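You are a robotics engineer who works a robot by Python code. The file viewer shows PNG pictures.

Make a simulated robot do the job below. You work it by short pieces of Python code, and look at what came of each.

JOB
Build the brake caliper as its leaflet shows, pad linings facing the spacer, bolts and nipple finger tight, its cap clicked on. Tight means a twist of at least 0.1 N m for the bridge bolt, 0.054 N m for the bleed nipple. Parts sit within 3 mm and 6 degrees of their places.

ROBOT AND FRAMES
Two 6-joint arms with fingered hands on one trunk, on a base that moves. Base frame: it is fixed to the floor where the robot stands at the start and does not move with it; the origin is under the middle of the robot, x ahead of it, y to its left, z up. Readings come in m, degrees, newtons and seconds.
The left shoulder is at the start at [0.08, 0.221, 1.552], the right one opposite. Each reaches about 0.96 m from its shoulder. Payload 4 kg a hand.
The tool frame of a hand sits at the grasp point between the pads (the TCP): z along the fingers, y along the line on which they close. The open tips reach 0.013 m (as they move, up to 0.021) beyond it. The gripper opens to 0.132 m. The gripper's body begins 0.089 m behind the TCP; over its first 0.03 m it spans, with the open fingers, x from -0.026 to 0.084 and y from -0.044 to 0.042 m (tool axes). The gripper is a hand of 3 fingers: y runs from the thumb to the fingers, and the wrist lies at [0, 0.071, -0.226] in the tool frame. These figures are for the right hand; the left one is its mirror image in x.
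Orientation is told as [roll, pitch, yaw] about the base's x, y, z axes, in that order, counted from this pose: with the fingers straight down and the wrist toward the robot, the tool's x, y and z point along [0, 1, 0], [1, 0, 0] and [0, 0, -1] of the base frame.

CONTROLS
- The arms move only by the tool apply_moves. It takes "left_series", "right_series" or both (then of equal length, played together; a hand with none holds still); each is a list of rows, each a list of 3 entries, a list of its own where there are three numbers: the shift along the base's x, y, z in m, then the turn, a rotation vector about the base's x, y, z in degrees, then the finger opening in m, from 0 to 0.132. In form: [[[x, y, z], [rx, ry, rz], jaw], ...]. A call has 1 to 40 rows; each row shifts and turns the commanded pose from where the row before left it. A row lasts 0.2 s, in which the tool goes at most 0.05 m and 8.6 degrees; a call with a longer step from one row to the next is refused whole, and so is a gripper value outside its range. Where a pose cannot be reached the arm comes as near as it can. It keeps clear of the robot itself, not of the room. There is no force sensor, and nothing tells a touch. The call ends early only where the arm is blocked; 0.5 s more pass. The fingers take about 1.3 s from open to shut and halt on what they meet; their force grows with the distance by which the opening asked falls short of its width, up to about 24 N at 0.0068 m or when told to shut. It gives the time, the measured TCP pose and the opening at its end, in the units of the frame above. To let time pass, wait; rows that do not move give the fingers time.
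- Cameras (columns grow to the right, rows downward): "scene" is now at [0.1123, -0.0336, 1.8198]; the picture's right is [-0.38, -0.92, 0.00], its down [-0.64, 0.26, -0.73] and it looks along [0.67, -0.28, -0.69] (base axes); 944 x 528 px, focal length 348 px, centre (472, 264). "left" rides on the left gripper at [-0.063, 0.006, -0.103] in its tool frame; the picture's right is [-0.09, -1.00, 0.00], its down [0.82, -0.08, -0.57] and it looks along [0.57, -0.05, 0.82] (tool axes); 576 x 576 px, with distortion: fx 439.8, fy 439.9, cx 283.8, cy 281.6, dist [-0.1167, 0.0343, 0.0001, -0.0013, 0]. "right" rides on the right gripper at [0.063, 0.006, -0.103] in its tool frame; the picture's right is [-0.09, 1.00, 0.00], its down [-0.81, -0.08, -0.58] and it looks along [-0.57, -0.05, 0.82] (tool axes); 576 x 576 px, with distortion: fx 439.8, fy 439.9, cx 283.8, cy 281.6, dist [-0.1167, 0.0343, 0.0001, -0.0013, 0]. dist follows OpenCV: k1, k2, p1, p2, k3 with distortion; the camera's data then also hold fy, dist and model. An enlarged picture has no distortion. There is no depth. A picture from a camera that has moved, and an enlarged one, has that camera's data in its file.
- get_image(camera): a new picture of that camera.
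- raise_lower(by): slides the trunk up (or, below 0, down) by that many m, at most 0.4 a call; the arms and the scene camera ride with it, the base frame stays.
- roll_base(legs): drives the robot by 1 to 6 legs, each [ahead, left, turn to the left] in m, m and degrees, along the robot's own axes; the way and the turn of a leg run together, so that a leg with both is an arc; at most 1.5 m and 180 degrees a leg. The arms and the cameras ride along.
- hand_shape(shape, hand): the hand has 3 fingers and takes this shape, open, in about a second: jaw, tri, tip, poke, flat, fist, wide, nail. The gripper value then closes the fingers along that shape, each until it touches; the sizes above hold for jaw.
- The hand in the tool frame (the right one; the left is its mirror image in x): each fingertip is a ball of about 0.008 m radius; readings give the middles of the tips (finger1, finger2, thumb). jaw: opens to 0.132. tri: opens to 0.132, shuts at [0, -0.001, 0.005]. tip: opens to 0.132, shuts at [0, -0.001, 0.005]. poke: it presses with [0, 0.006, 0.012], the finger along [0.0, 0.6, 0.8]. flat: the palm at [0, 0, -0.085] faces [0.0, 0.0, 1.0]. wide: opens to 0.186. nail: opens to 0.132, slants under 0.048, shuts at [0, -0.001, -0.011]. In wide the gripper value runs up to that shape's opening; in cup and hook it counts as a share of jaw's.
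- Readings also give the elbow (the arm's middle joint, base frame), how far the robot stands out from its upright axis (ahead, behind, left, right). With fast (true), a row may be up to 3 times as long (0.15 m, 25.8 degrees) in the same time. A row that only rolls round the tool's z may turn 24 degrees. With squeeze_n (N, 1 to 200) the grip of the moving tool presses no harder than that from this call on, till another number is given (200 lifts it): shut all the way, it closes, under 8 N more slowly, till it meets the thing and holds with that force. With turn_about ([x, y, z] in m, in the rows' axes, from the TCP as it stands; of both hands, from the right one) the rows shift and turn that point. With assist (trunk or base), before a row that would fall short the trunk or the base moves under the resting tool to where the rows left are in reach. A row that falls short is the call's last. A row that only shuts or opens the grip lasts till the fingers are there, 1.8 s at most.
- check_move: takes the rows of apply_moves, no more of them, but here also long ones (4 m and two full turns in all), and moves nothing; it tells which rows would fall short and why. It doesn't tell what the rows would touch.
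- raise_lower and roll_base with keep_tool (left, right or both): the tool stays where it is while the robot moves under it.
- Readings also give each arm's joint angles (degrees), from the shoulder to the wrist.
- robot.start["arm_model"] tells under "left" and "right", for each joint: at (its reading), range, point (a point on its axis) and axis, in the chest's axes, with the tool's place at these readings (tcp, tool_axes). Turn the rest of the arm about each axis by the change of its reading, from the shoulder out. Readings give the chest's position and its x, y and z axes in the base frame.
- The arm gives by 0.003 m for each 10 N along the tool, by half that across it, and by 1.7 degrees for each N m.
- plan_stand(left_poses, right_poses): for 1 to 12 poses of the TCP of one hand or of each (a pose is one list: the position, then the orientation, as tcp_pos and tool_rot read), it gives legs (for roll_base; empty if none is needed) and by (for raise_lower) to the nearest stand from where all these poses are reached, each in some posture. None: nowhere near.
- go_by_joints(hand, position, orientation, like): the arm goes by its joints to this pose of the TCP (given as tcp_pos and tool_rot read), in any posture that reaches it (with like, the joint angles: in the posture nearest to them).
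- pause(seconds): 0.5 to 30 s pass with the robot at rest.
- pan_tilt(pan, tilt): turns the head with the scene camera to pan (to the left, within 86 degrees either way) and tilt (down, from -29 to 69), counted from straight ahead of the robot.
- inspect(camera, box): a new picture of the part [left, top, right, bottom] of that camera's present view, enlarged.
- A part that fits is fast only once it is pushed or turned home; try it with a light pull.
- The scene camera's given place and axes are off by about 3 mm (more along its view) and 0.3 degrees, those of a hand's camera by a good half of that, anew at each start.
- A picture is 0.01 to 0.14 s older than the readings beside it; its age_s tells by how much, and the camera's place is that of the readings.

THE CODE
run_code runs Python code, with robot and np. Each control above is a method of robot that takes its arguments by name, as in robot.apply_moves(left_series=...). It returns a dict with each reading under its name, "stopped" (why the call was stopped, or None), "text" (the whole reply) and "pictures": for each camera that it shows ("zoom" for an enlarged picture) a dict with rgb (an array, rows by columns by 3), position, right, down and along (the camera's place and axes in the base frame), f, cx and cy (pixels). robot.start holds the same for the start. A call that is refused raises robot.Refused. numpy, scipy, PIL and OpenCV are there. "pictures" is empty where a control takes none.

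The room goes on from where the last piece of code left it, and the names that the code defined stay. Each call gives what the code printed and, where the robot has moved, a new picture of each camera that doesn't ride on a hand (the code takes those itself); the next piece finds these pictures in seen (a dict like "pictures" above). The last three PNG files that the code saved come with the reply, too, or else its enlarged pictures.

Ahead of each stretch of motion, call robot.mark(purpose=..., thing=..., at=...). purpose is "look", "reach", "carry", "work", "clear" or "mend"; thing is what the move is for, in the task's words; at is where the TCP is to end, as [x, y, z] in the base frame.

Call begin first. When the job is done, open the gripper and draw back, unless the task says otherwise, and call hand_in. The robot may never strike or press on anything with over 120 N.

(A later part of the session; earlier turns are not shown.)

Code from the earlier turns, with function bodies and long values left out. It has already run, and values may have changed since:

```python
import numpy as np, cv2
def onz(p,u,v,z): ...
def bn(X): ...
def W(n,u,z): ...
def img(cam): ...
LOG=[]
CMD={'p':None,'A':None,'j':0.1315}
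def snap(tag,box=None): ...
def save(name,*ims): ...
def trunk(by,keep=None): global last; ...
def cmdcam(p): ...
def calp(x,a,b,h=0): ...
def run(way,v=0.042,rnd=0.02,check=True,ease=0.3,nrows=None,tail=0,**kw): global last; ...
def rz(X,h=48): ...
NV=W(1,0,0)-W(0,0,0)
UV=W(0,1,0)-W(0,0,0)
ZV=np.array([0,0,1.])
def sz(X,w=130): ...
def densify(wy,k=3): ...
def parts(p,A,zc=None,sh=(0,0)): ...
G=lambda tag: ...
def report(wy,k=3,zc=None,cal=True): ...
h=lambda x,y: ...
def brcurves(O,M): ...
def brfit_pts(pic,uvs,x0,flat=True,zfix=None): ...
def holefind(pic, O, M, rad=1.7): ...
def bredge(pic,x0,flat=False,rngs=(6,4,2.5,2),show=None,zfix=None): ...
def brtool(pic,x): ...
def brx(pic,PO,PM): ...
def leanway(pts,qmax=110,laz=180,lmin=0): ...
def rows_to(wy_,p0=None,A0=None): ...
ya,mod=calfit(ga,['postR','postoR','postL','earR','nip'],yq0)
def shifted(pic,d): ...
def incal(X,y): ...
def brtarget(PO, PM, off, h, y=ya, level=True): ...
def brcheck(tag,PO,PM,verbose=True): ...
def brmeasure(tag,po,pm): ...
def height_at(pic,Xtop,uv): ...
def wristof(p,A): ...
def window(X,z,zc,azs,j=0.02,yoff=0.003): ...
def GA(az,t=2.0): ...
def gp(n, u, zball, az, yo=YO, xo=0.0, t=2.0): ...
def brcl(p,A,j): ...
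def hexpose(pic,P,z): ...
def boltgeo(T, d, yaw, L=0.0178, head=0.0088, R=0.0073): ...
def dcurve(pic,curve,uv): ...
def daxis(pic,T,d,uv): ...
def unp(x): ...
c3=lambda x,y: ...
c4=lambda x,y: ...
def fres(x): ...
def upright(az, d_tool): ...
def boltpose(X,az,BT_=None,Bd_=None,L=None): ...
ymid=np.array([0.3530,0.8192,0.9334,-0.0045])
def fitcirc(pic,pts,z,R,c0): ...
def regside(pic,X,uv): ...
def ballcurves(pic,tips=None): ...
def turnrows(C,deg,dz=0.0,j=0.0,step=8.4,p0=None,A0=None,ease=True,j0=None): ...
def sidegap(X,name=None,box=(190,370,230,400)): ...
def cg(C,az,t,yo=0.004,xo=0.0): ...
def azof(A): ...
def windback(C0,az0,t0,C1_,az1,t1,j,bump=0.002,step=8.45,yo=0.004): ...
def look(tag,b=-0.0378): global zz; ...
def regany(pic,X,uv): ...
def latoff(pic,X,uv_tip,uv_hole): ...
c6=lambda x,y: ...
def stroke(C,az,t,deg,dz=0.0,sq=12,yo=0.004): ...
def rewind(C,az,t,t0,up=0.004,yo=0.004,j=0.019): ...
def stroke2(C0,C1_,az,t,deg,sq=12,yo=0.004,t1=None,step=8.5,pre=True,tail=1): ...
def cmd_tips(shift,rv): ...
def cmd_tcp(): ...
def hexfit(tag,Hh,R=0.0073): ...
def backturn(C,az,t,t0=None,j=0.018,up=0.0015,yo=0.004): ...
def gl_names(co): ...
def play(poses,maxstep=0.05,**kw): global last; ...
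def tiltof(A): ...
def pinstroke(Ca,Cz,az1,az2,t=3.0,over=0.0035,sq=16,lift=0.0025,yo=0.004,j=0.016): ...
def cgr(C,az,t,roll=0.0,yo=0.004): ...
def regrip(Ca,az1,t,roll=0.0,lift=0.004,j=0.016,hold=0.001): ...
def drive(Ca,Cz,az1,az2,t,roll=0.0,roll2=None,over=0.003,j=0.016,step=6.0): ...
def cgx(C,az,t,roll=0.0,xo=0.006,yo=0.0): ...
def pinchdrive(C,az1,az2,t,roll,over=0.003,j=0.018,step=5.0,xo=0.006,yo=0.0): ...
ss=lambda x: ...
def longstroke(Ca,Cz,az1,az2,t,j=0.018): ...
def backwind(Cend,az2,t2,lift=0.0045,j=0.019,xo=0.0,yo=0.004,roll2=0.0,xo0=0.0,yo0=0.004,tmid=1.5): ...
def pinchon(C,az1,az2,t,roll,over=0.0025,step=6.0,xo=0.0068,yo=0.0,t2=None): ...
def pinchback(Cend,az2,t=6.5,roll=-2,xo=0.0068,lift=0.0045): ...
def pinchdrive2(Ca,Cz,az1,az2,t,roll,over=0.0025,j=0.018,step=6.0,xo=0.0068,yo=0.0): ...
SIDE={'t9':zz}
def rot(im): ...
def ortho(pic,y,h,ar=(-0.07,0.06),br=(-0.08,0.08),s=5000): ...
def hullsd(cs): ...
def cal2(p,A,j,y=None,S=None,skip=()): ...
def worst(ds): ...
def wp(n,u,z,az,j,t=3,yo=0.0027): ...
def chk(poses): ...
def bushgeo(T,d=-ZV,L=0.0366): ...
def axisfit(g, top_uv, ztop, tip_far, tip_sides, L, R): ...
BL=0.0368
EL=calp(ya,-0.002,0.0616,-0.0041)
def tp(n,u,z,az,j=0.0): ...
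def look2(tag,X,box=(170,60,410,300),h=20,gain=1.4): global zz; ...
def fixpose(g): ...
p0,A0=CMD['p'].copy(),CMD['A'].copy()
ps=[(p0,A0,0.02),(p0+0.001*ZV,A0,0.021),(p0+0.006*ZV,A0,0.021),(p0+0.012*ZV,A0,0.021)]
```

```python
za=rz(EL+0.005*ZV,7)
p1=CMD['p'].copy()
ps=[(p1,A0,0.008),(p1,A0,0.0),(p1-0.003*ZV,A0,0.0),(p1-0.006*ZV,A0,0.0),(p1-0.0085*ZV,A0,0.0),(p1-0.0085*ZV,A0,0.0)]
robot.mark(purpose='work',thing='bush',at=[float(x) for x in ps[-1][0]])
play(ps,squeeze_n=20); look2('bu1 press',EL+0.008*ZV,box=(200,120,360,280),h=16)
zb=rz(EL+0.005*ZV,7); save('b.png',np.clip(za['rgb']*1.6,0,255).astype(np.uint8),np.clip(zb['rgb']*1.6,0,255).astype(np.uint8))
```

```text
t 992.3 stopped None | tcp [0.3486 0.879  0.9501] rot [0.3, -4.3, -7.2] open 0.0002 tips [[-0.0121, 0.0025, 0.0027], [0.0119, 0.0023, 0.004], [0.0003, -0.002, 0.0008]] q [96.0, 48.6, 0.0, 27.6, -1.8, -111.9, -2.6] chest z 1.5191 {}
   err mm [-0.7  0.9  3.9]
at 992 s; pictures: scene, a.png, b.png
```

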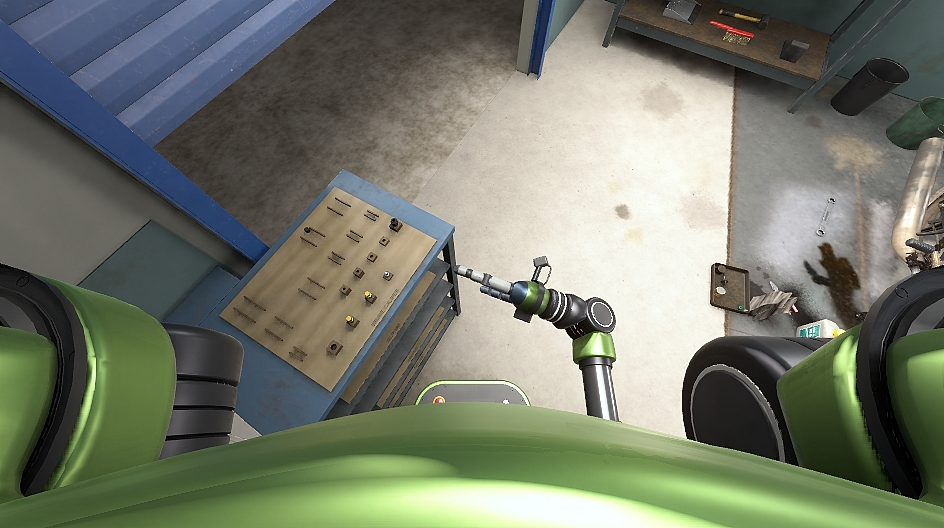

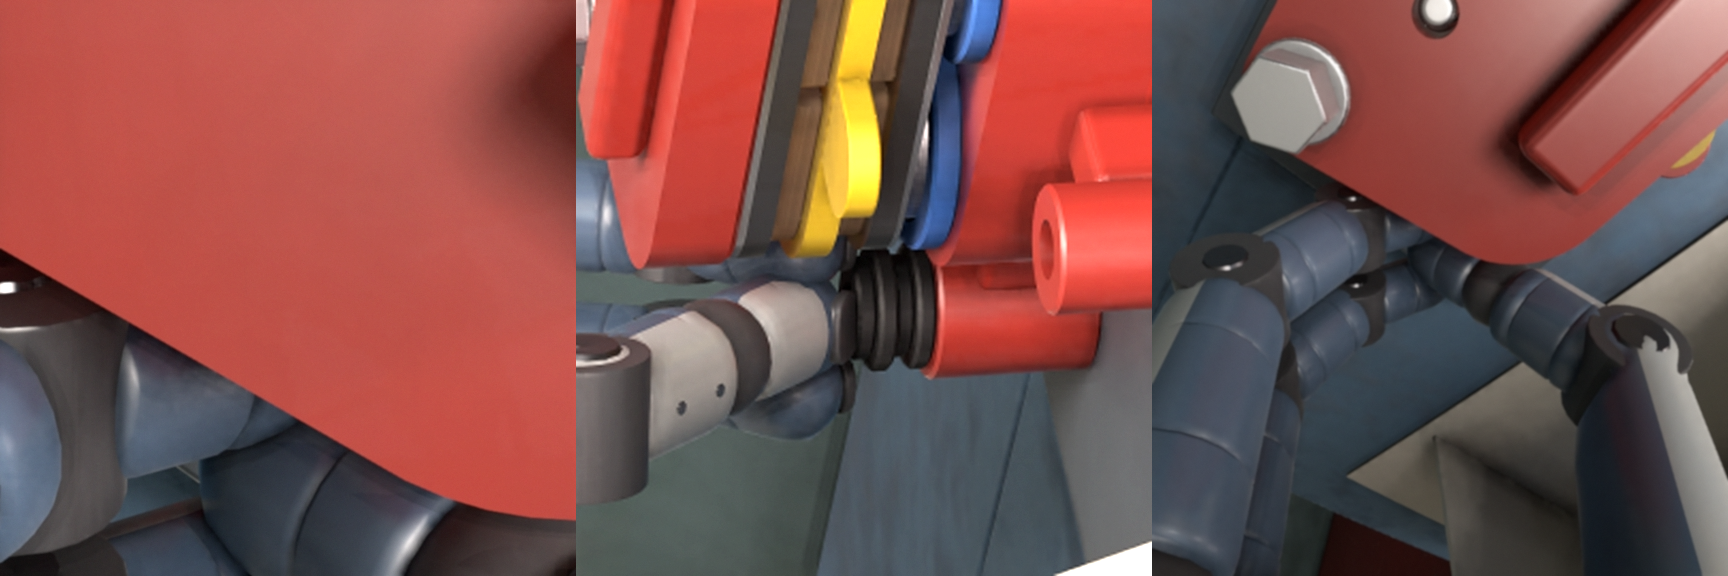

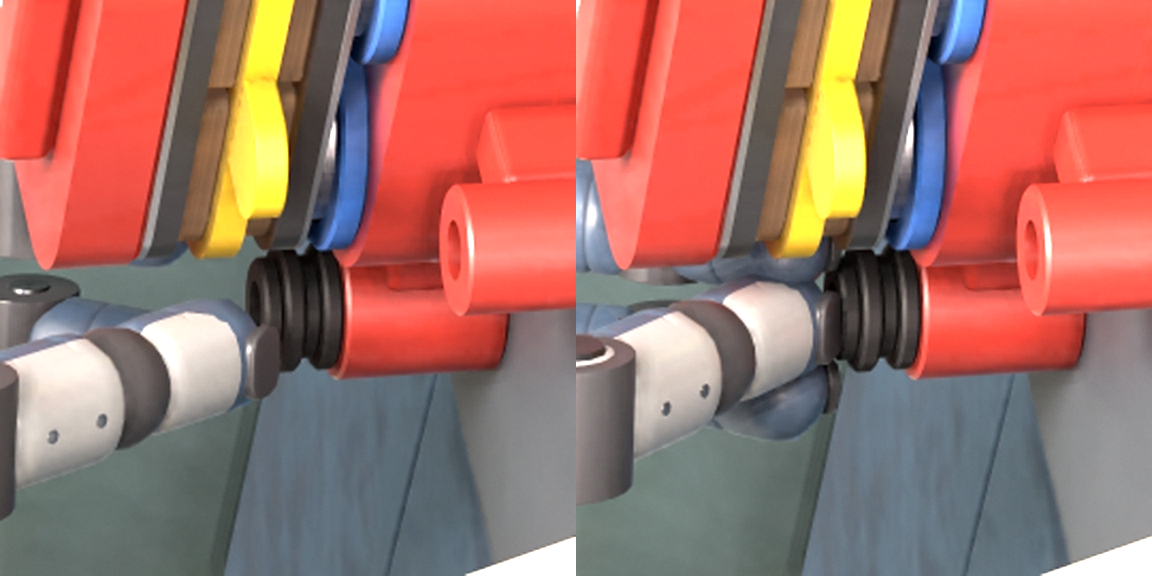

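```python
line=[(0.14,0.09),(0.19,0.22),(0.25,0.38),(0.31,0.54),(0.345,0.66),(0.351,0.757)]
for az in (-100,-80,-60,-45,-30,0,30,60):
    o=[parts(*cg(W(n_,u_,0.972),az,4),1.583) for n_,u_ in line]
    print(az,' '.join('%d/%d/%d'%(x['q6'],x['D']*1000,min(x['fore'],x['wr'],x['hand'])*1000) if x else '--' for x in o))
ps_=img('scene'); zs=sz(W(0.14,0.09,0.915),60); save('a.png',zs['rgb']); print(zs['rgb'].shape)
print(CMD['j'],bn(CMD['p']))
```

```text
-100 112/675/370 114/608/289 106/561/234 92/564/135 81/592/61 74/615/18
-80 116/682/371 121/616/289 115/572/231 103/577/131 92/606/63 84/628/23
-60 118/684/368 126/621/286 123/581/225 113/589/129 103/619/62 95/642/27
-45 117/682/362 126/622/282 127/585/220 119/597/127 110/628/60 102/652/31
-30 114/678/354 125/621/278 129/587/214 124/602/121 116/636/57 108/662/34
0 105/664/335 117/611/267 126/584/201 128/607/106 123/645/49 117/674/41
30 91/644/318 103/594/260 116/573/190 123/602/90 123/645/38 119/678/43
60 75/623/307 87/574/257 101/556/183 112/589/77 115/635/27 114/671/37
(528, 944, 3)
0.0 [0.3493 0.8781 0.9462]
at 992 s; pictures: a.png
```

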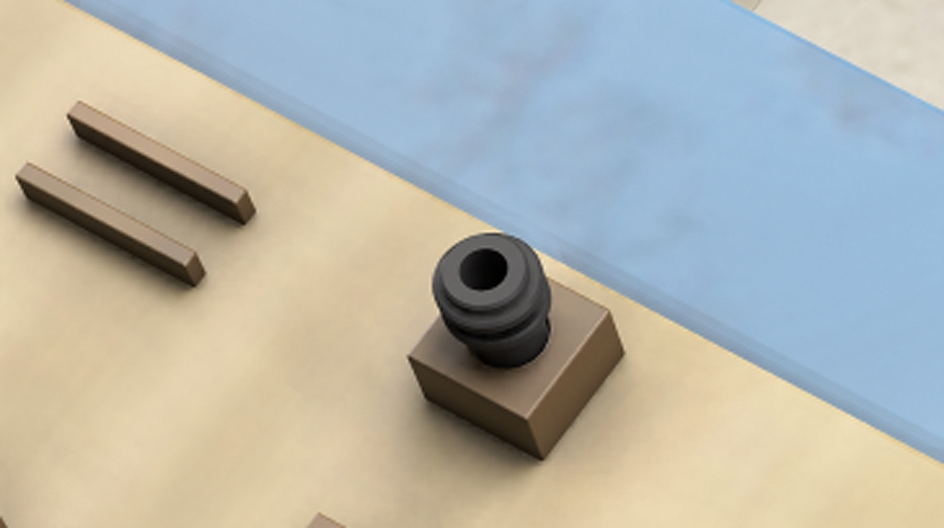

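```python
B2=bn(onz(zs,483,269,0.927)); print(B2)
p0,A0=CMD['p'].copy(),CMD['A'].copy()
robot.mark(purpose='clear',thing='bush',at=[float(x) for x in p0+0.07*ZV])
play([(p0+0.004*ZV,A0,0.004),(p0+0.007*ZV+0.001*UV,A0,0.014)]); trunk(0.064,'right')
way=[wp(0.355,0.865,1.02,62,0.02,7),wp(0.36,0.77,1.022,88,0.028,6),wp(0.335,0.65,1.015,92,0.028,5),wp(0.26,0.42,0.985,80,0.028),wp(0.17,0.17,0.965,62,0.028),wp(B2[0],B2[1],0.955,60,0.028),wp(B2[0],B2[1],0.942,60,0.028)]
report([(CMD['p'],CMD['A'],0)]+way,2,cal=False); print(worst([cal2(p,A,j,ya) for p,A,j in densify([(CMD['p'],CMD['A'],0.014)]+way,5)]),[np.round(wristof(p,A),3) for p,A,_ in way])
```

```text
[0.1348 0.0944 0.927 ]
t 993.3 stopped None | tcp [0.3474 0.8799 0.9538] rot [0.3, -4.0, -7.3] open 0.0119 tips [[-0.0124, 0.0141, 0.0052], [0.0115, 0.0149, 0.0063], [0.0001, -0.0146, 0.0041]] q [96.1, 47.7, 0.0, 30.2, -1.9, -113.7, -2.7] chest z 1.5193 {}
   err mm [-1.9  0.8  0.6]
t 994.9 stopped None | tcp [0.3483 0.8806 1.0187] rot [0.3, -4.0, -7.3] open 0.0128 tips [[-0.0124, 0.0148, 0.0043], [0.0115, 0.0149, 0.0063], [0.0005, -0.0168, 0.0041]] q [96.0, 47.6, 0.0, 30.8, -1.9, -114.2, -2.7] chest z 1.5803 {}
   err mm [-1.   1.5  1.5] [-0.835, 0.005]
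q6 [114, 114, 116, 116, 115, 111, 110, 107, 103, 96, 88, 81, 77, 73, 72, 72]
D [711, 711, 700, 685, 660, 635, 604, 577, 543, 533, 546, 590, 606, 626, 630, 634]
fore [100, 100, 91, 79, 62, 51, 39, 40, 82, 153, 229, 269, 283, 301, 301, 302]
rib 24.8 postL 27.3 [array([0.374, 0.9  , 1.257]), array([0.362, 0.814, 1.258]), array([0.333, 0.698, 1.25 ]), array([0.27 , 0.475, 1.218]), array([0.196, 0.22 , 1.198]), array([0.163, 0.143, 1.188]), array([0.163, 0.143, 1.175])]
at 995 s; pictures: scene
```

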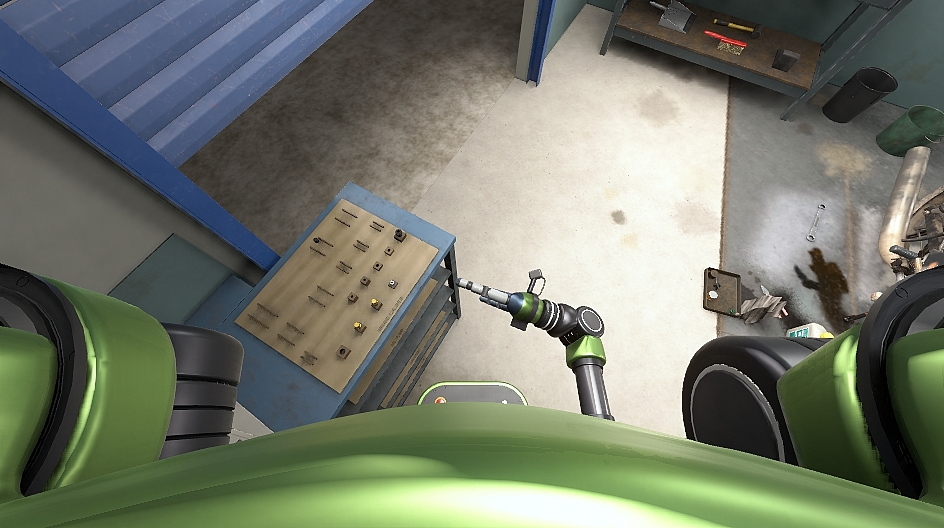

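```python
way=[wp(0.355,0.865,1.010,52,0.02,7),wp(0.36,0.78,1.009,80,0.028,6),wp(0.335,0.65,1.008,88,0.028,5),wp(0.26,0.42,0.985,80,0.028),wp(0.17,0.17,0.965,62,0.028),wp(B2[0],B2[1],0.955,60,0.028),wp(B2[0],B2[1],0.942,60,0.028)]
report([(CMD['p'],CMD['A'],0)]+way,2,cal=False); print(worst([cal2(p,A,j,ya) for p,A,j in densify([(CMD['p'],CMD['A'],0.014)]+way,5)]))
robot.mark(purpose='reach',thing='bush',at=[float(x) for x in way[-1][0]])
if run(way,v=0.042,tail=2):
    snap('bu2 hov'); snap('bu2 hov z',(180,120,380,320)); zs=sz(W(B2[0],B2[1],0.925),60)
    save('a.png',G('bu2 hov')['rgb'],np.clip(G('bu2 hov z')['rgb']*1.3,0,255).astype(np.uint8),zs['rgb'][:,200:760])
```

```text
q6 [114, 114, 115, 115, 116, 112, 112, 108, 104, 96, 88, 81, 77, 73, 72, 72]
D [711, 711, 702, 692, 672, 650, 615, 584, 546, 533, 546, 590, 606, 626, 630, 634]
fore [100, 100, 91, 79, 62, 49, 36, 37, 81, 153, 229, 269, 283, 301, 301, 302]
rib 14.1 postL 17.9
NOT RUN: left hand would fall short: row 7, 8, 12 (row 7: joint 5 at its end (1 is at the shoulder); short by 0.017 m and 5.0 degrees; another posture of the arm reaches the last pose; with assist the robot looks for a place from which the rows are in reach)
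left fingertips at the last pose, as now bent (base frame): [[0.571, -0.408, 0.943], [0.563, -0.385, 0.942], [0.538, -0.407, 0.942]]
at 995 s; pictures: scene
```

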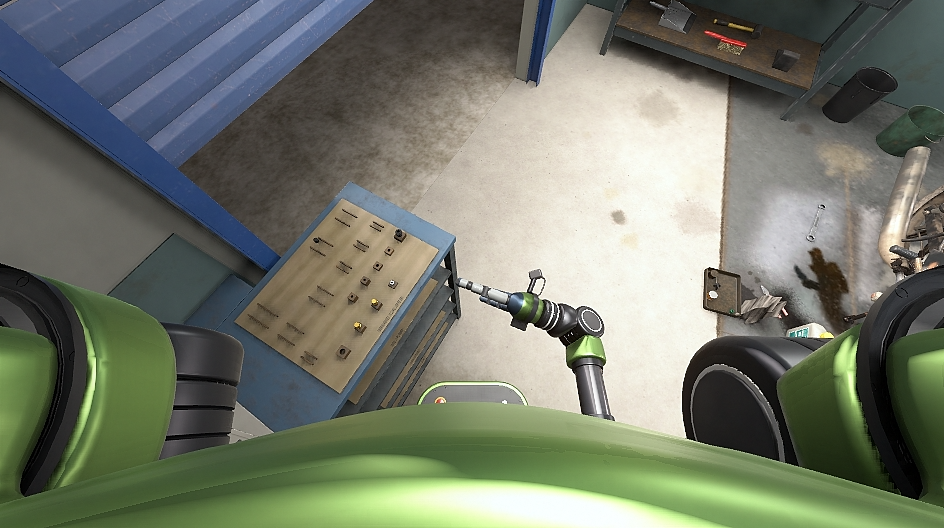

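```python
way=[wp(0.355,0.868,1.012,62,0.02,11),wp(0.36,0.79,1.012,92,0.028,9),wp(0.335,0.65,1.010,97,0.028,6),wp(0.26,0.42,0.985,82,0.028),wp(0.17,0.17,0.965,62,0.028),wp(B2[0],B2[1],0.955,60,0.028),wp(B2[0],B2[1],0.942,60,0.028)]
report([(CMD['p'],CMD['A'],0)]+way,2,cal=False); print(worst([cal2(p,A,j,ya) for p,A,j in densify([(CMD['p'],CMD['A'],0.014)]+way,5)]))
robot.mark(purpose='reach',thing='bush',at=[float(x) for x in way[-1][0]])
if run(way,v=0.042,tail=2):
    snap('bu2 hov'); snap('bu2 hov z',(180,120,380,320)); zs=sz(W(B2[0],B2[1],0.925),60)
    save('a.png',G('bu2 hov')['rgb'],np.clip(G('bu2 hov z')['rgb']*1.3,0,255).astype(np.uint8),zs['rgb'][:,200:760])
```

```text
q6 [114, 114, 116, 114, 112, 107, 107, 104, 101, 95, 88, 81, 77, 73, 72, 72]
D [711, 711, 695, 677, 659, 641, 606, 576, 542, 531, 545, 590, 606, 626, 630, 634]
fore [100, 100, 84, 69, 57, 48, 36, 39, 82, 153, 229, 269, 283, 301, 301, 302]
rib 14.8 postL 21.9
t 1003.0 stopped None | tcp [0.133  0.0936 0.9471] rot [0.0, -3.6, 18.9] open 0.0257 tips [[-0.012, 0.0227, 0.0062], [0.0127, 0.022, 0.0054], [0.0002, -0.0239, 0.0041]] q [5.1, 16.7, 0.0, 70.5, 34.2, -73.4, 108.4] chest z 1.5808 {}
   err mm (n,u,z) [-0.3  1.7  1.2] rows 37
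at 1003 s; pictures: scene, a.png
```

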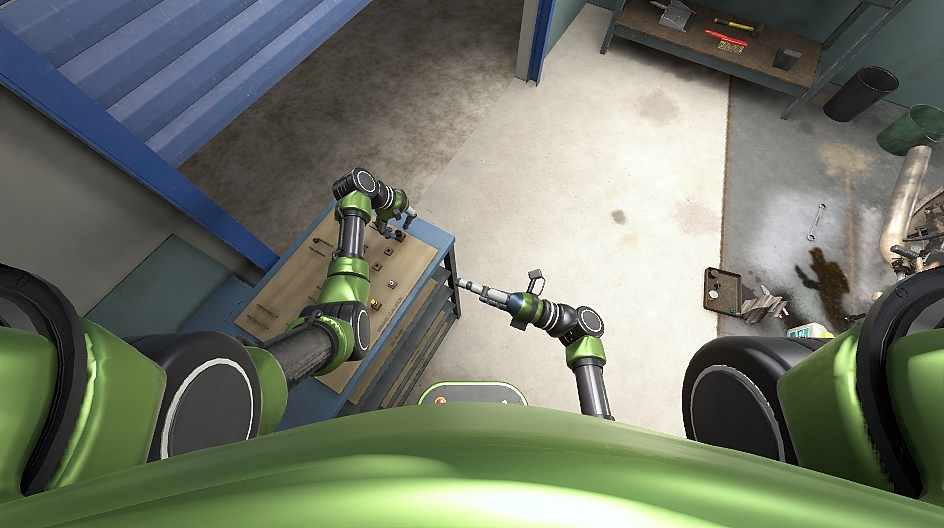

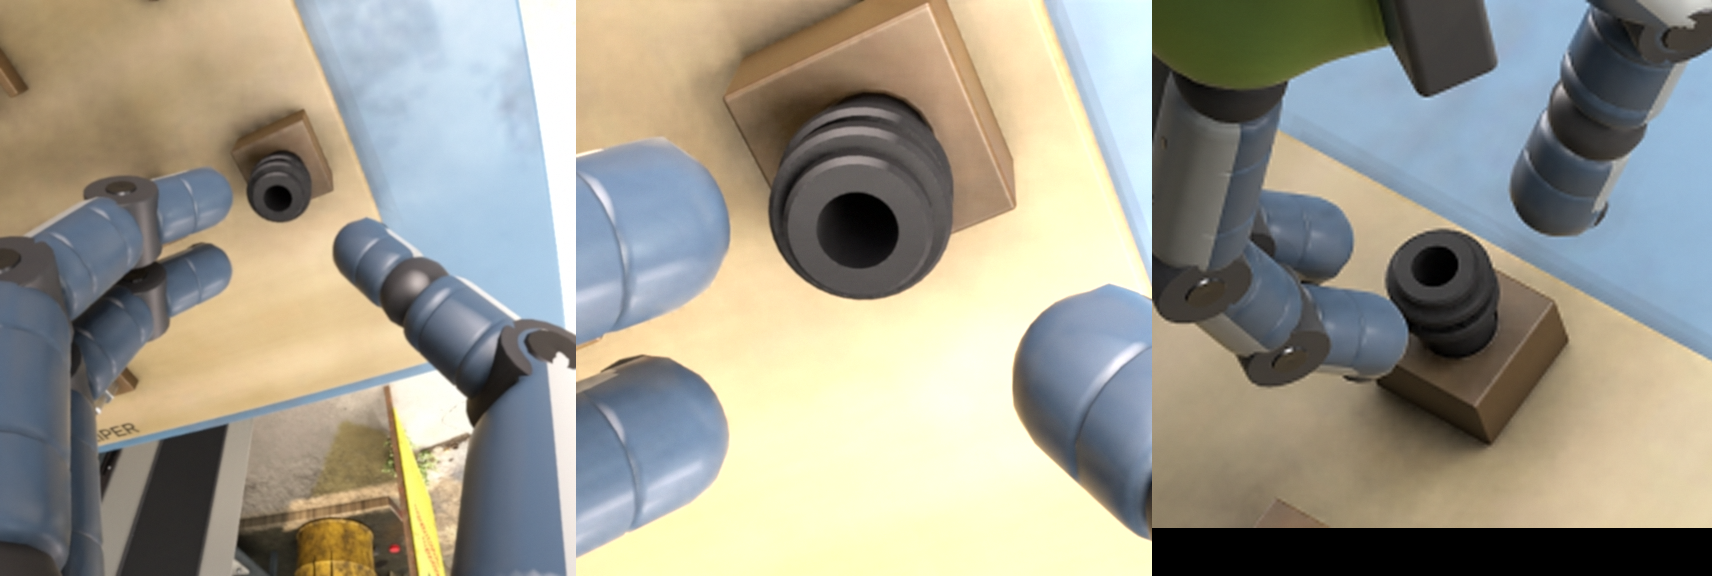

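```python
g=fixpose(G('bu2 hov z')); X=onz(g,281,230,0.927); print(bn(X),bn(onz(cmdcam(g),281,230,0.927)),np.linalg.norm(onz(g,213,228,0.927)-onz(g,349,231,0.927)))
b=bn(X)
way=[wp(b[0],b[1],0.934,60,0.026,yo=0.003),wp(b[0],b[1],0.9172,60,0.025,yo=0.003)]
robot.mark(purpose='reach',thing='bush',at=[float(x) for x in way[-1][0]])
run(way,v=0.01,tail=1)
g=fixpose(snap('bu2 low z',(190,150,390,350)))
save('a.png',np.clip(G('bu1 low z')['rgb']*1.3,0,255).astype(np.uint8),np.clip(g['rgb']*1.3,0,255).astype(np.uint8))
```

```text
[0.1414 0.0911 0.927 ] [0.1406 0.0937 0.927 ] 0.014725244435491431
t 1004.2 stopped None | tcp [0.1388 0.0879 0.9221] rot [0.0, -3.7, 19.0] open 0.0238 tips [[-0.0121, 0.02, 0.0049], [0.0117, 0.0217, 0.0062], [0.0009, -0.022, 0.0044]] q [5.5, 18.8, 0.0, 63.3, 35.3, -69.4, 105.1] chest z 1.5808 {}
   err mm (n,u,z) [-1.  -0.5  1.1] rows 5
at 1004 s; pictures: scene, a.png
```

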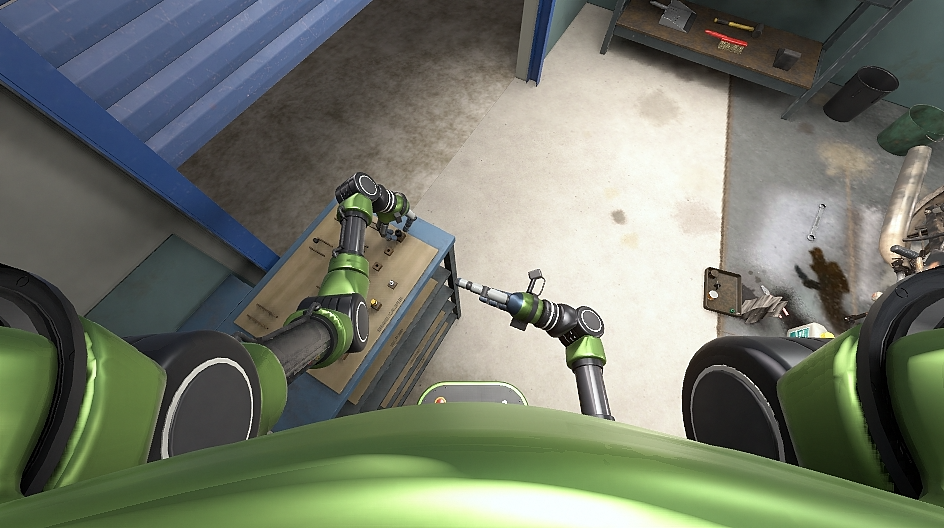

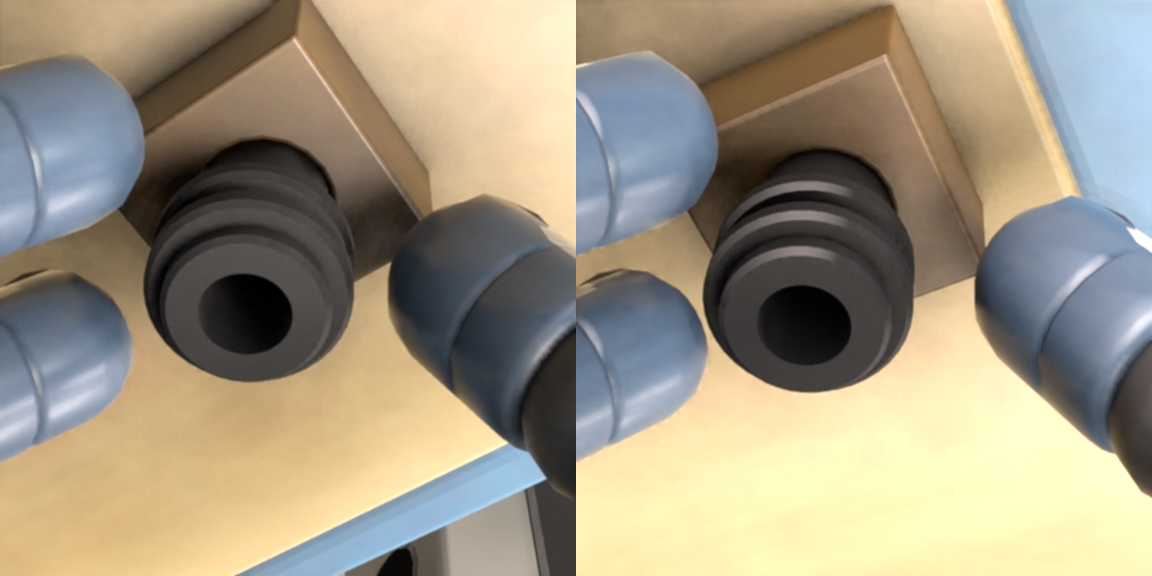

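```python
for tg,uv,far,side in (('bu1 lifted z',(224,312),88,319),('bu1 cal z',(239,478),293,308),('bu1 in0 z',(250,497),222,357)):
    gg=fixpose(G(tg))
    for zt in (-0.002,-0.004,-0.006):
        Tt,dt=axisfit(gg,uv,zt,far,(None,side),0.0358,0.0069); print(tg,np.round(Tt*1000,1),np.round(np.degrees(np.arcsin(dt[:2])),1),'tip',np.round((Tt+BL*dt)*1000,1))
X=onz(g,228,325,0.927); print('bu2',np.round(g['A'].T@(X-g['tcp'])*1000,1),bn(g['tcp']),bn(CMD['p']))
gg=fixpose(G('bu1 low z')); X=onz(gg,245,313,0.927); print('bu1 low',np.round(gg['A'].T@(X-gg['tcp'])*1000,1),bn(gg['tcp']),bn(gg['cmd']))
print(np.round(np.mean([p['cmdA'].T@(p['position']-p['cmd']) for p in LOG[-60:]],0),4), np.round(np.std([p['cmdA'].T@(p['position']-p['cmd']) for p in LOG[-60:]],0),4))
```

```text
bu1 lifted z [ 2.8  4.  -2. ] [-2.4 -5.1] tip [ 1.2  0.7 34.6]
bu1 lifted z [ 1.5  4.  -4. ] [-1.6 -4.9] tip [ 0.5  0.9 32.7]
bu1 lifted z [ 0.3  4.  -6. ] [-0.8 -4.7] tip [-0.2  1.  30.7]
bu1 cal z [ 2.9  3.5 -2. ] [-2.8 -3.2] tip [ 1.1  1.5 34.7]
bu1 cal z [ 1.6  3.6 -4. ] [-2. -3.] tip [ 0.3  1.6 32.7]
bu1 cal z [ 0.3  3.6 -6. ] [-1.1 -2.9] tip [-0.4  1.8 30.7]
bu1 in0 z [ 2.7  3.6 -2. ] [-1.5 -3.6] tip [ 1.8  1.3 34.7]
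bu1 in0 z [ 1.5  3.6 -4. ] [-0.7 -3.4] tip [ 1.   1.4 32.7]
bu1 in0 z [ 0.2  3.6 -6. ] [ 0.1 -3.2] tip [ 0.3  1.6 30.7]
bu2 [ 3.4  3.5 -3.3] [0.142  0.088  0.9235] [0.1398 0.0884 0.921 ]
bu1 low [ 2.1  2.  -3. ] [0.0721 0.4486 0.9239] [0.0703 0.45   0.9227]
[-0.0627  0.004  -0.1043] [0.0014 0.001  0.0014]
at 1004 s; pictures: none, as the robot has not moved
```

```python
p0,A0=CMD['p'].copy(),CMD['A'].copy(); d=A0@np.array([0.0004,0,0]); d[2]=0.0004
play([(p0+d,A0,0.016),(p0+d,A0,0.0),(p0+d,A0,0.0)],squeeze_n=10)
snap('bu2 closed z',(190,150,390,350))
p0=CMD['p'].copy()
robot.mark(purpose='carry',thing='bush',at=[float(x) for x in cg(calp(ymid,-0.002,-0.0616,0.012),-32,3,yo=0.0027)[0]])
play([(p0+z_*ZV,A0,0.0) for z_ in (0.002,0.006,0.012,0.019,0.025,0.028,0.028)])
snap('bu2 lifted z',(190,150,390,350))
save('a.png',np.clip(G('bu2 closed z')['rgb']*1.3,0,255).astype(np.uint8),np.clip(G('bu2 lifted z')['rgb']*1.3,0,255).astype(np.uint8))
```

```text
t 1005.9 stopped None | tcp [0.1386 0.0898 0.9216] rot [0.0, -3.7, 18.9] open 0.0127 tips [[-0.0118, 0.0119, 0.0043], [0.0114, 0.0124, 0.0053], [0.0004, -0.0125, 0.0026]] q [5.5, 18.7, 0.0, 63.5, 35.3, -69.4, 105.0] chest z 1.5808 {}
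   err mm [-0.8  1.3  0.2]
t 1007.5 stopped None | tcp [0.1387 0.0886 0.9502] rot [0.0, -3.7, 19.0] open 0.0127 tips [[-0.0118, 0.0119, 0.0043], [0.0114, 0.0124, 0.0053], [0.0004, -0.0125, 0.0026]] q [5.5, 17.6, 0.0, 69.7, 34.3, -73.7, 108.1] chest z 1.5808 {}
   err mm [-0.7  0.1  0.8]
at 1008 s; pictures: scene, a.png
```

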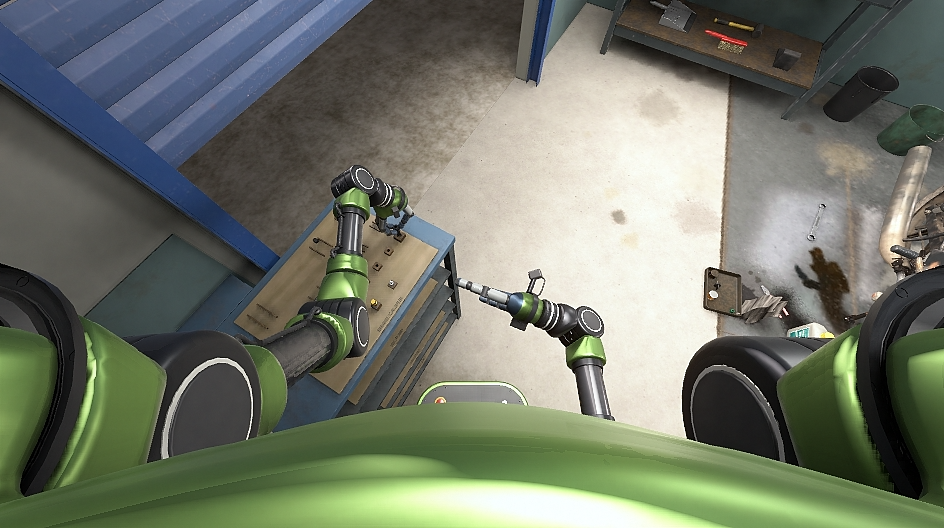

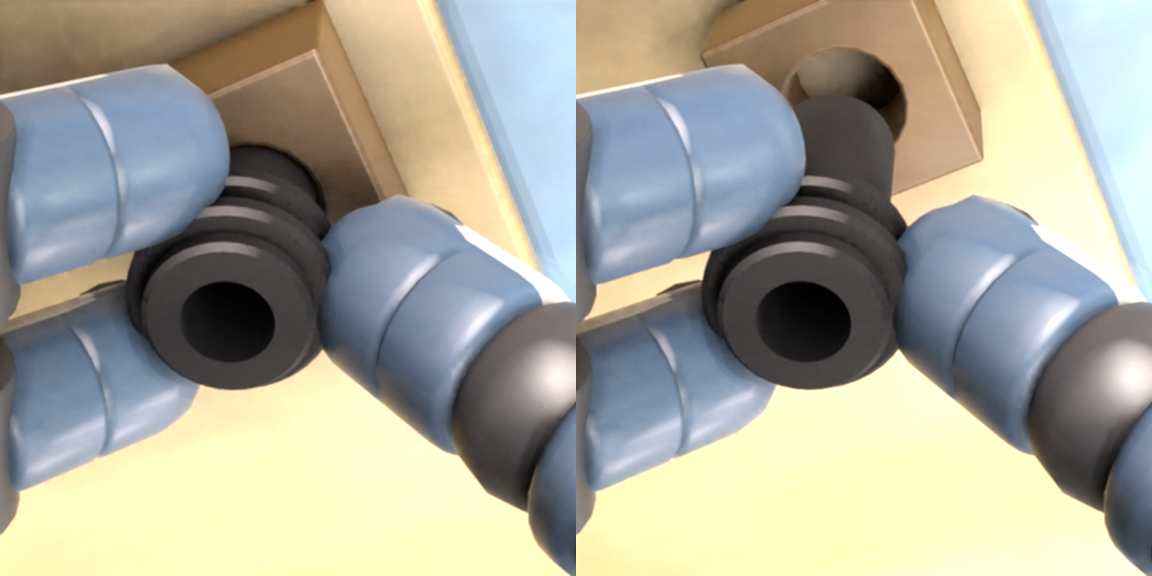

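```python
g=fixpose(G('bu2 lifted z')); Tt,dt=axisfit(g,(227,321),-0.0068,95,(None,319),0.0358,0.0069); print(np.round(Tt*1000,1),np.round(np.degrees(np.arcsin(dt[:2])),1),'tip',np.round((Tt+BL*dt)*1000,1))
BT=Tt.copy(); Bd=np.array([-0.012,-0.055,1.0]); Bd/=np.linalg.norm(Bd)
ER=calp(ya,-0.002,-0.0616,-0.0041); print(bn(ER))
w1=leanway([(0.165,0.16,0.966,32,0.0),(0.21,0.28,0.972,-4,0.0)],qmax=110,laz=140)+leanway([(0.255,0.40,0.975,-32,0.0),(0.31,0.54,0.978,-46,0.0)],qmax=110,laz=165)
way=w1+[tp(0.345,0.66,0.948,-46),tp(0.352,0.735,0.948,-36),tp(0.3525,0.7535,0.9425,-32)]
report([(CMD['p'],CMD['A'],0)]+way,2,cal=False); print(worst([cal2(p,A,0.012,ya) for p,A,_ in densify(way,5)]),[np.round(wristof(p,A),3) for p,A,_ in way])
print(chk(way)[:100])
```

```text
[ 0.7  3.7 -6.8] [-0.7 -4.2] tip [ 0.3  1.  29.9]
[0.3523 0.7567 0.9294]
(0.165, 0.16, 0.966, 32) lean 0.0 wrist [0.225 0.198 1.192]
(0.21, 0.28, 0.972, -4) lean 21.0 wrist [0.216 0.33  1.204]
(0.255, 0.4, 0.975, -32) lean 27.0 wrist [0.209 0.391 1.207]
(0.31, 0.54, 0.978, -46) lean 17.0 wrist [0.293 0.507 1.212]
q6 [72, 72, 85, 97, 106, 110, 113, 109, 111, 109, 111, 110, 109, 108, 108, 107]
D [636, 636, 627, 621, 581, 546, 531, 518, 530, 552, 585, 626, 638, 652, 658, 663]
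fore [305, 305, 289, 277, 258, 240, 230, 216, 160, 112, 92, 64, 47, 37, 35, 34]
bridge 7.8 stack 10.7 [array([0.225, 0.198, 1.192]), array([0.216, 0.33 , 1.204]), array([0.209, 0.391, 1.207]), array([0.293, 0.507, 1.212]), array([0.381, 0.618, 1.207]), array([0.395, 0.7  , 1.207]), array([0.397, 0.721, 1.202])]
every row is in reach
left fingertips at the last pose, as now bent (base frame): [[1.139, -0.053, 0
at 1008 s; pictures: scene
```

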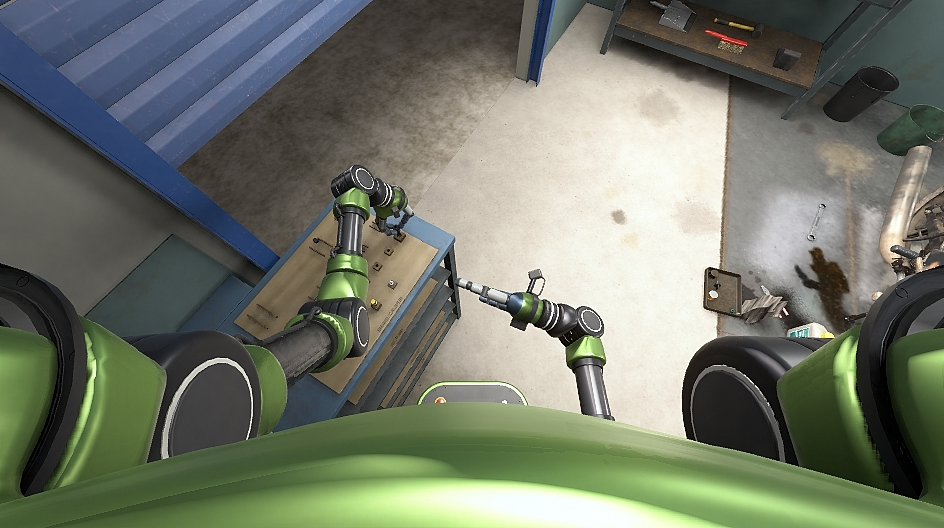

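```python
robot.mark(purpose='carry',thing='bush',at=[float(x) for x in way[-1][0]])
if run(way,v=0.032,tail=2):
    look2('bu2 cal',ER+0.01*ZV,box=(190,110,370,290),h=16)
    zf=rz(W(0.25,0.70,1.19),70); save('b.png',np.ascontiguousarray(np.rot90(zf['rgb'],-1)))
```

```text
t 1013.3 stopped None | tcp [0.3484 0.7555 0.9731] rot [0.5, -3.6, -73.3] open 0.0111 tips [[-0.0122, 0.0118, 0.0051], [0.0114, 0.0125, 0.0048], [0.0004, -0.0125, 0.0026]] q [80.1, 27.0, 0.0, 59.4, -30.0, -107.5, -56.4] chest z 1.5804 {}
   err mm (n,u,z) [-1.   0.7  0.8] rows 25
at 1013 s; pictures: scene, a.png, b.png
```

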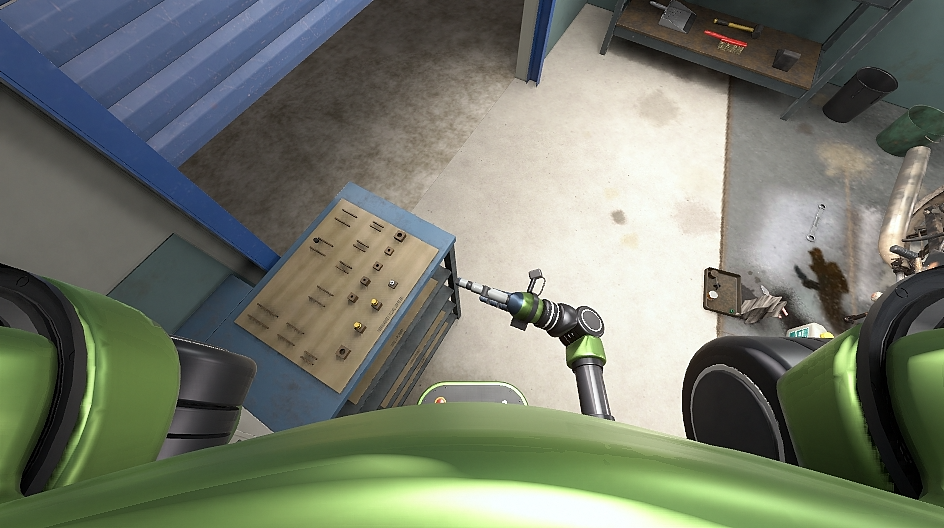

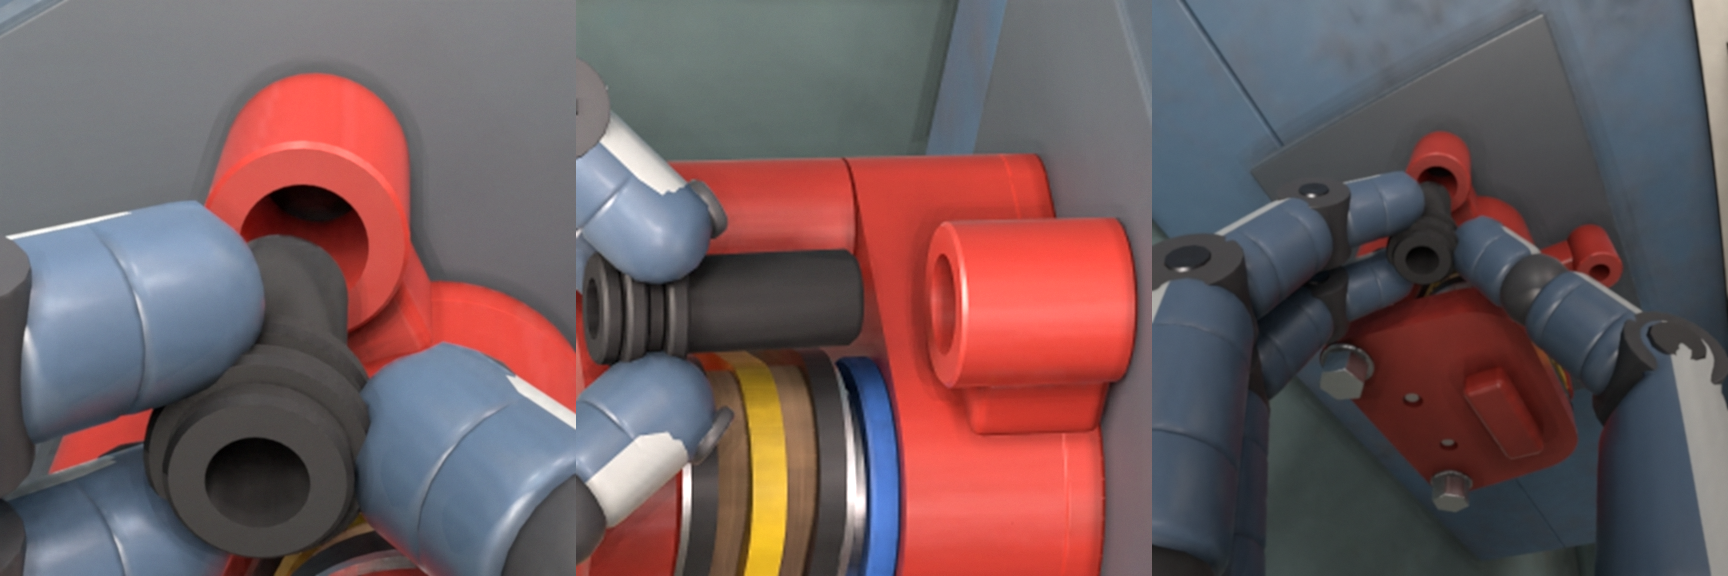

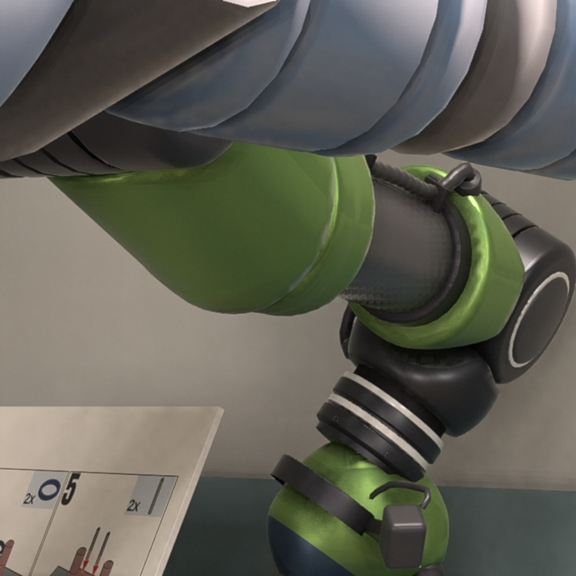

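```python
def align(tag,top,far,side,rim,R,stip,shole,zt,Lf,Rs,L,zh=0.9293,zrange=(-0.001,0,0.001)):
    g=fixpose(G(tag+' z')); zz_=SIDE[tag]
    Hh=W(*fitcirc(g,rim,zh,R,g['tcp']),zh)
    for dz in zrange:
        Tt,dt=axisfit(g,top,zt+dz,far,(None,side),Lf,Rs); tipw=g['tcp']+g['A']@(Tt+dt*L)
        lo,lat=latoff(zz_,tipw,stip,shole); off=bn(Hh)-bn(tipw)
        print(np.round(Tt*1000,1),np.round(np.degrees(np.arcsin(dt[:2])),1),'off',np.round(off*1000,1),'lat pred',round(float(off[:2]@lat)*1000,1),'side',np.round(lo*1000,1),'world tilt',np.round(np.degrees(np.arcsin([(g['A']@dt)@NV,(g['A']@dt)@UV])),1))
    print('hole',bn(Hh)); return Hh
Hh=align('bu2 cal',(257,482),234,348,[(300,185),(368,245),(241,232),(356,287),(262,198),(345,200)],0.0073,(857-576,298),(944-576,303),-0.0068,0.0358,0.0069,BL)
```

```text
[-0.2  3.4 -7.8] [ 0.2 -2.5] off [ -0.5   2.1 -15.9] lat pred -1.8 side [ -1.1 -12.8] world tilt [1.4 0. ]
[ 0.5  3.4 -6.8] [-0.2 -2.6] off [ -0.7   1.7 -14.9] lat pred -1.7 side [ -1.1 -12.8] world tilt [ 1.1 -0.3]
[ 1.1  3.4 -5.8] [-0.6 -2.7] off [ -0.9   1.4 -13.9] lat pred -1.6 side [ -1.1 -12.8] world tilt [ 0.8 -0.6]
hole [0.3513 0.7555 0.9293]
at 1013 s; pictures: none, as the robot has not moved
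```

```python
p0,A0=CMD['p'].copy(),CMD['A'].copy(); d=-0.001*NV+0.001*UV
robot.mark(purpose='carry',thing='bush',at=[float(x) for x in p0+d-0.03*ZV])
play([(p0+d*0.7-0.003*ZV,A0,0.0),(p0+d-0.007*ZV,A0,0.0),(p0+d-0.0103*ZV,A0,0.0),(p0+d-0.0103*ZV,A0,0.0)])
look2('bu2 in0',ER+0.01*ZV,box=(190,110,370,290),h=16)
```

```text
t 1014.2 stopped None | tcp [0.3477 0.7561 0.9644] rot [0.5, -3.6, -73.3] open 0.0116 tips [[-0.0121, 0.0126, 0.0041], [0.0129, 0.0128, 0.0046], [0.0004, -0.0125, 0.0026]] q [80.1, 27.1, 0.0, 57.5, -29.7, -105.9, -55.4] chest z 1.5804 {}
   err mm [-0.6  0.4  2.4]
at 1014 s; pictures: scene, a.png
```

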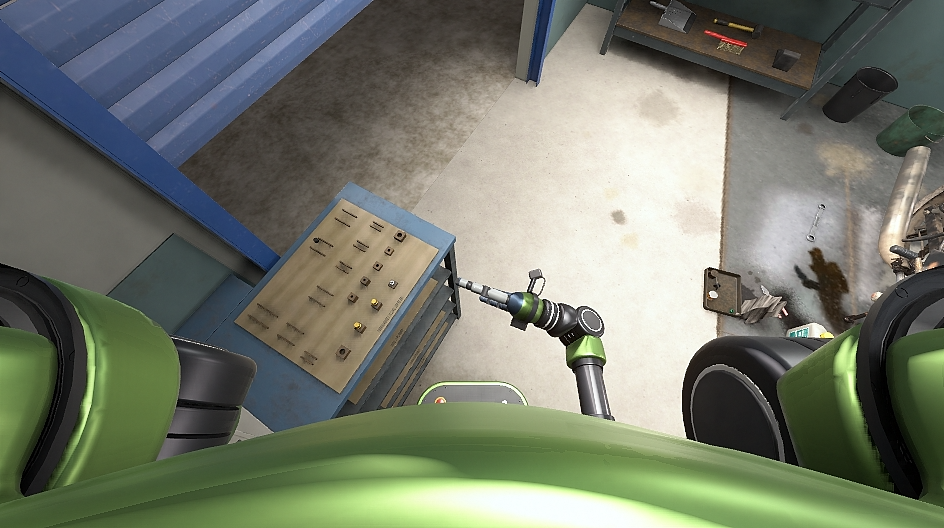

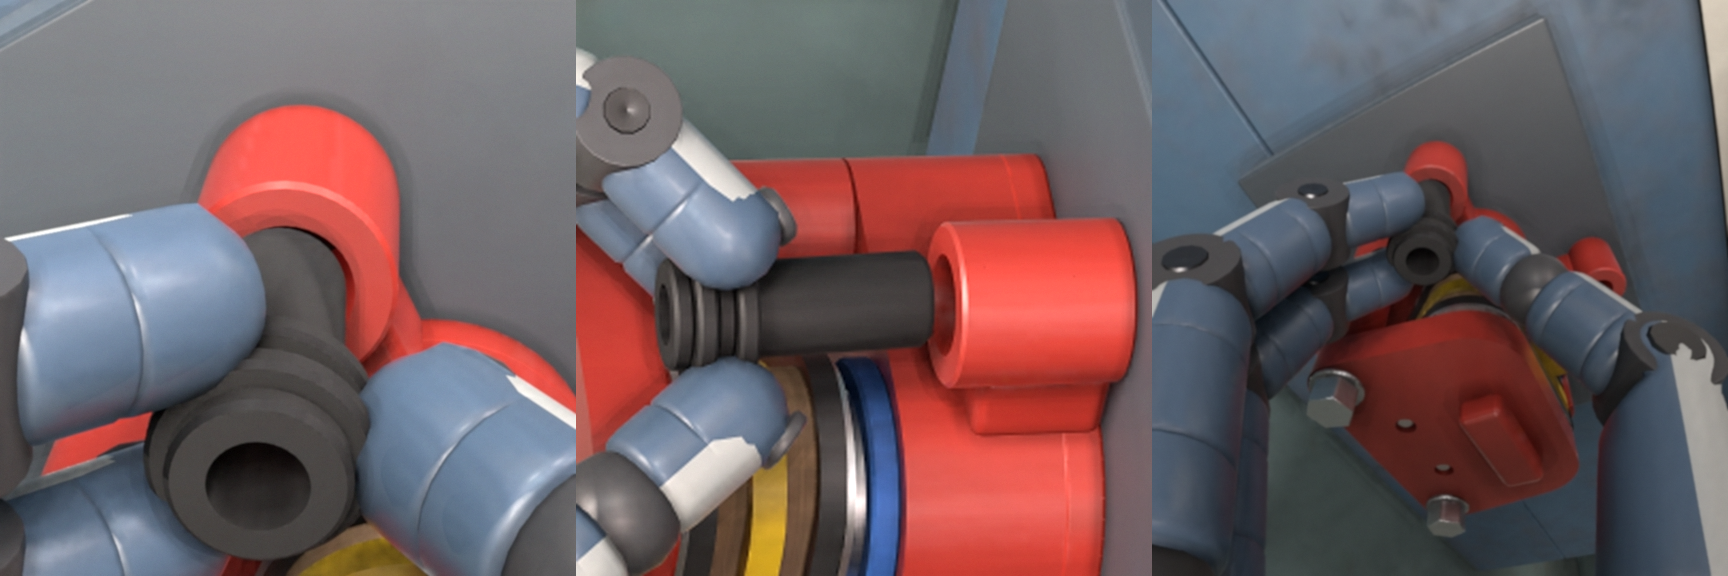

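```python
for zh in (0.9293,0.9315,0.933):
    Hh=align('bu2 in0',(258,486),228,346,[(290,226),(358,292),(330,243),(352,268),(250,235),(350,322)],0.0073,(928-576,298.5),(944-576,303),-0.0068,0.0358,0.0069,BL,zh=zh,zrange=(0,))
```

```text
[ 0.9  3.3 -6.8] [-1.9 -1.9] off [ 0.6  2.6 -4.5] lat pred -1.4 side [-0.7 -2.3] world tilt [ 0.6 -2.1]
hole [0.3498 0.7541 0.9293]
[ 0.9  3.3 -6.8] [-1.9 -1.9] off [ 0.1  1.8 -2.3] lat pred -1.2 side [-0.7 -2.3] world tilt [ 0.6 -2.1]
hole [0.3494 0.7534 0.9315]
[ 0.9  3.3 -6.8] [-1.9 -1.9] off [-0.2  1.3 -0.8] lat pred -1.0 side [-0.7 -2.3] world tilt [ 0.6 -2.1]
hole [0.3491 0.7528 0.933 ]
at 1014 s; pictures: none, as the robot has not moved
```

```python
p0=CMD['p'].copy(); d=0.0002*NV+0.0015*UV
robot.mark(purpose='work',thing='bush',at=[float(x) for x in p0+d-0.018*ZV])
play([(p0+d,A0,0.0),(p0+d-0.001*ZV,A0,0.0),(p0+d-0.003*ZV,A0,0.0),(p0+d-0.0055*ZV,A0,0.0),(p0+d-0.008*ZV,A0,0.0)])
look2('bu2 in1',ER+0.01*ZV,box=(190,110,370,290),h=16)
```

```text
t 1015.5 stopped None | tcp [0.3469 0.7589 0.956 ] rot [0.5, -3.6, -73.3] open 0.0116 tips [[-0.0121, 0.0126, 0.0041], [0.0129, 0.0128, 0.0046], [0.0004, -0.0125, 0.0026]] q [80.3, 27.6, 0.0, 55.4, -29.6, -104.5, -54.8] chest z 1.5804 {}
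   err mm [-1.7  1.7  2. ]
at 1015 s; pictures: scene, a.png
```

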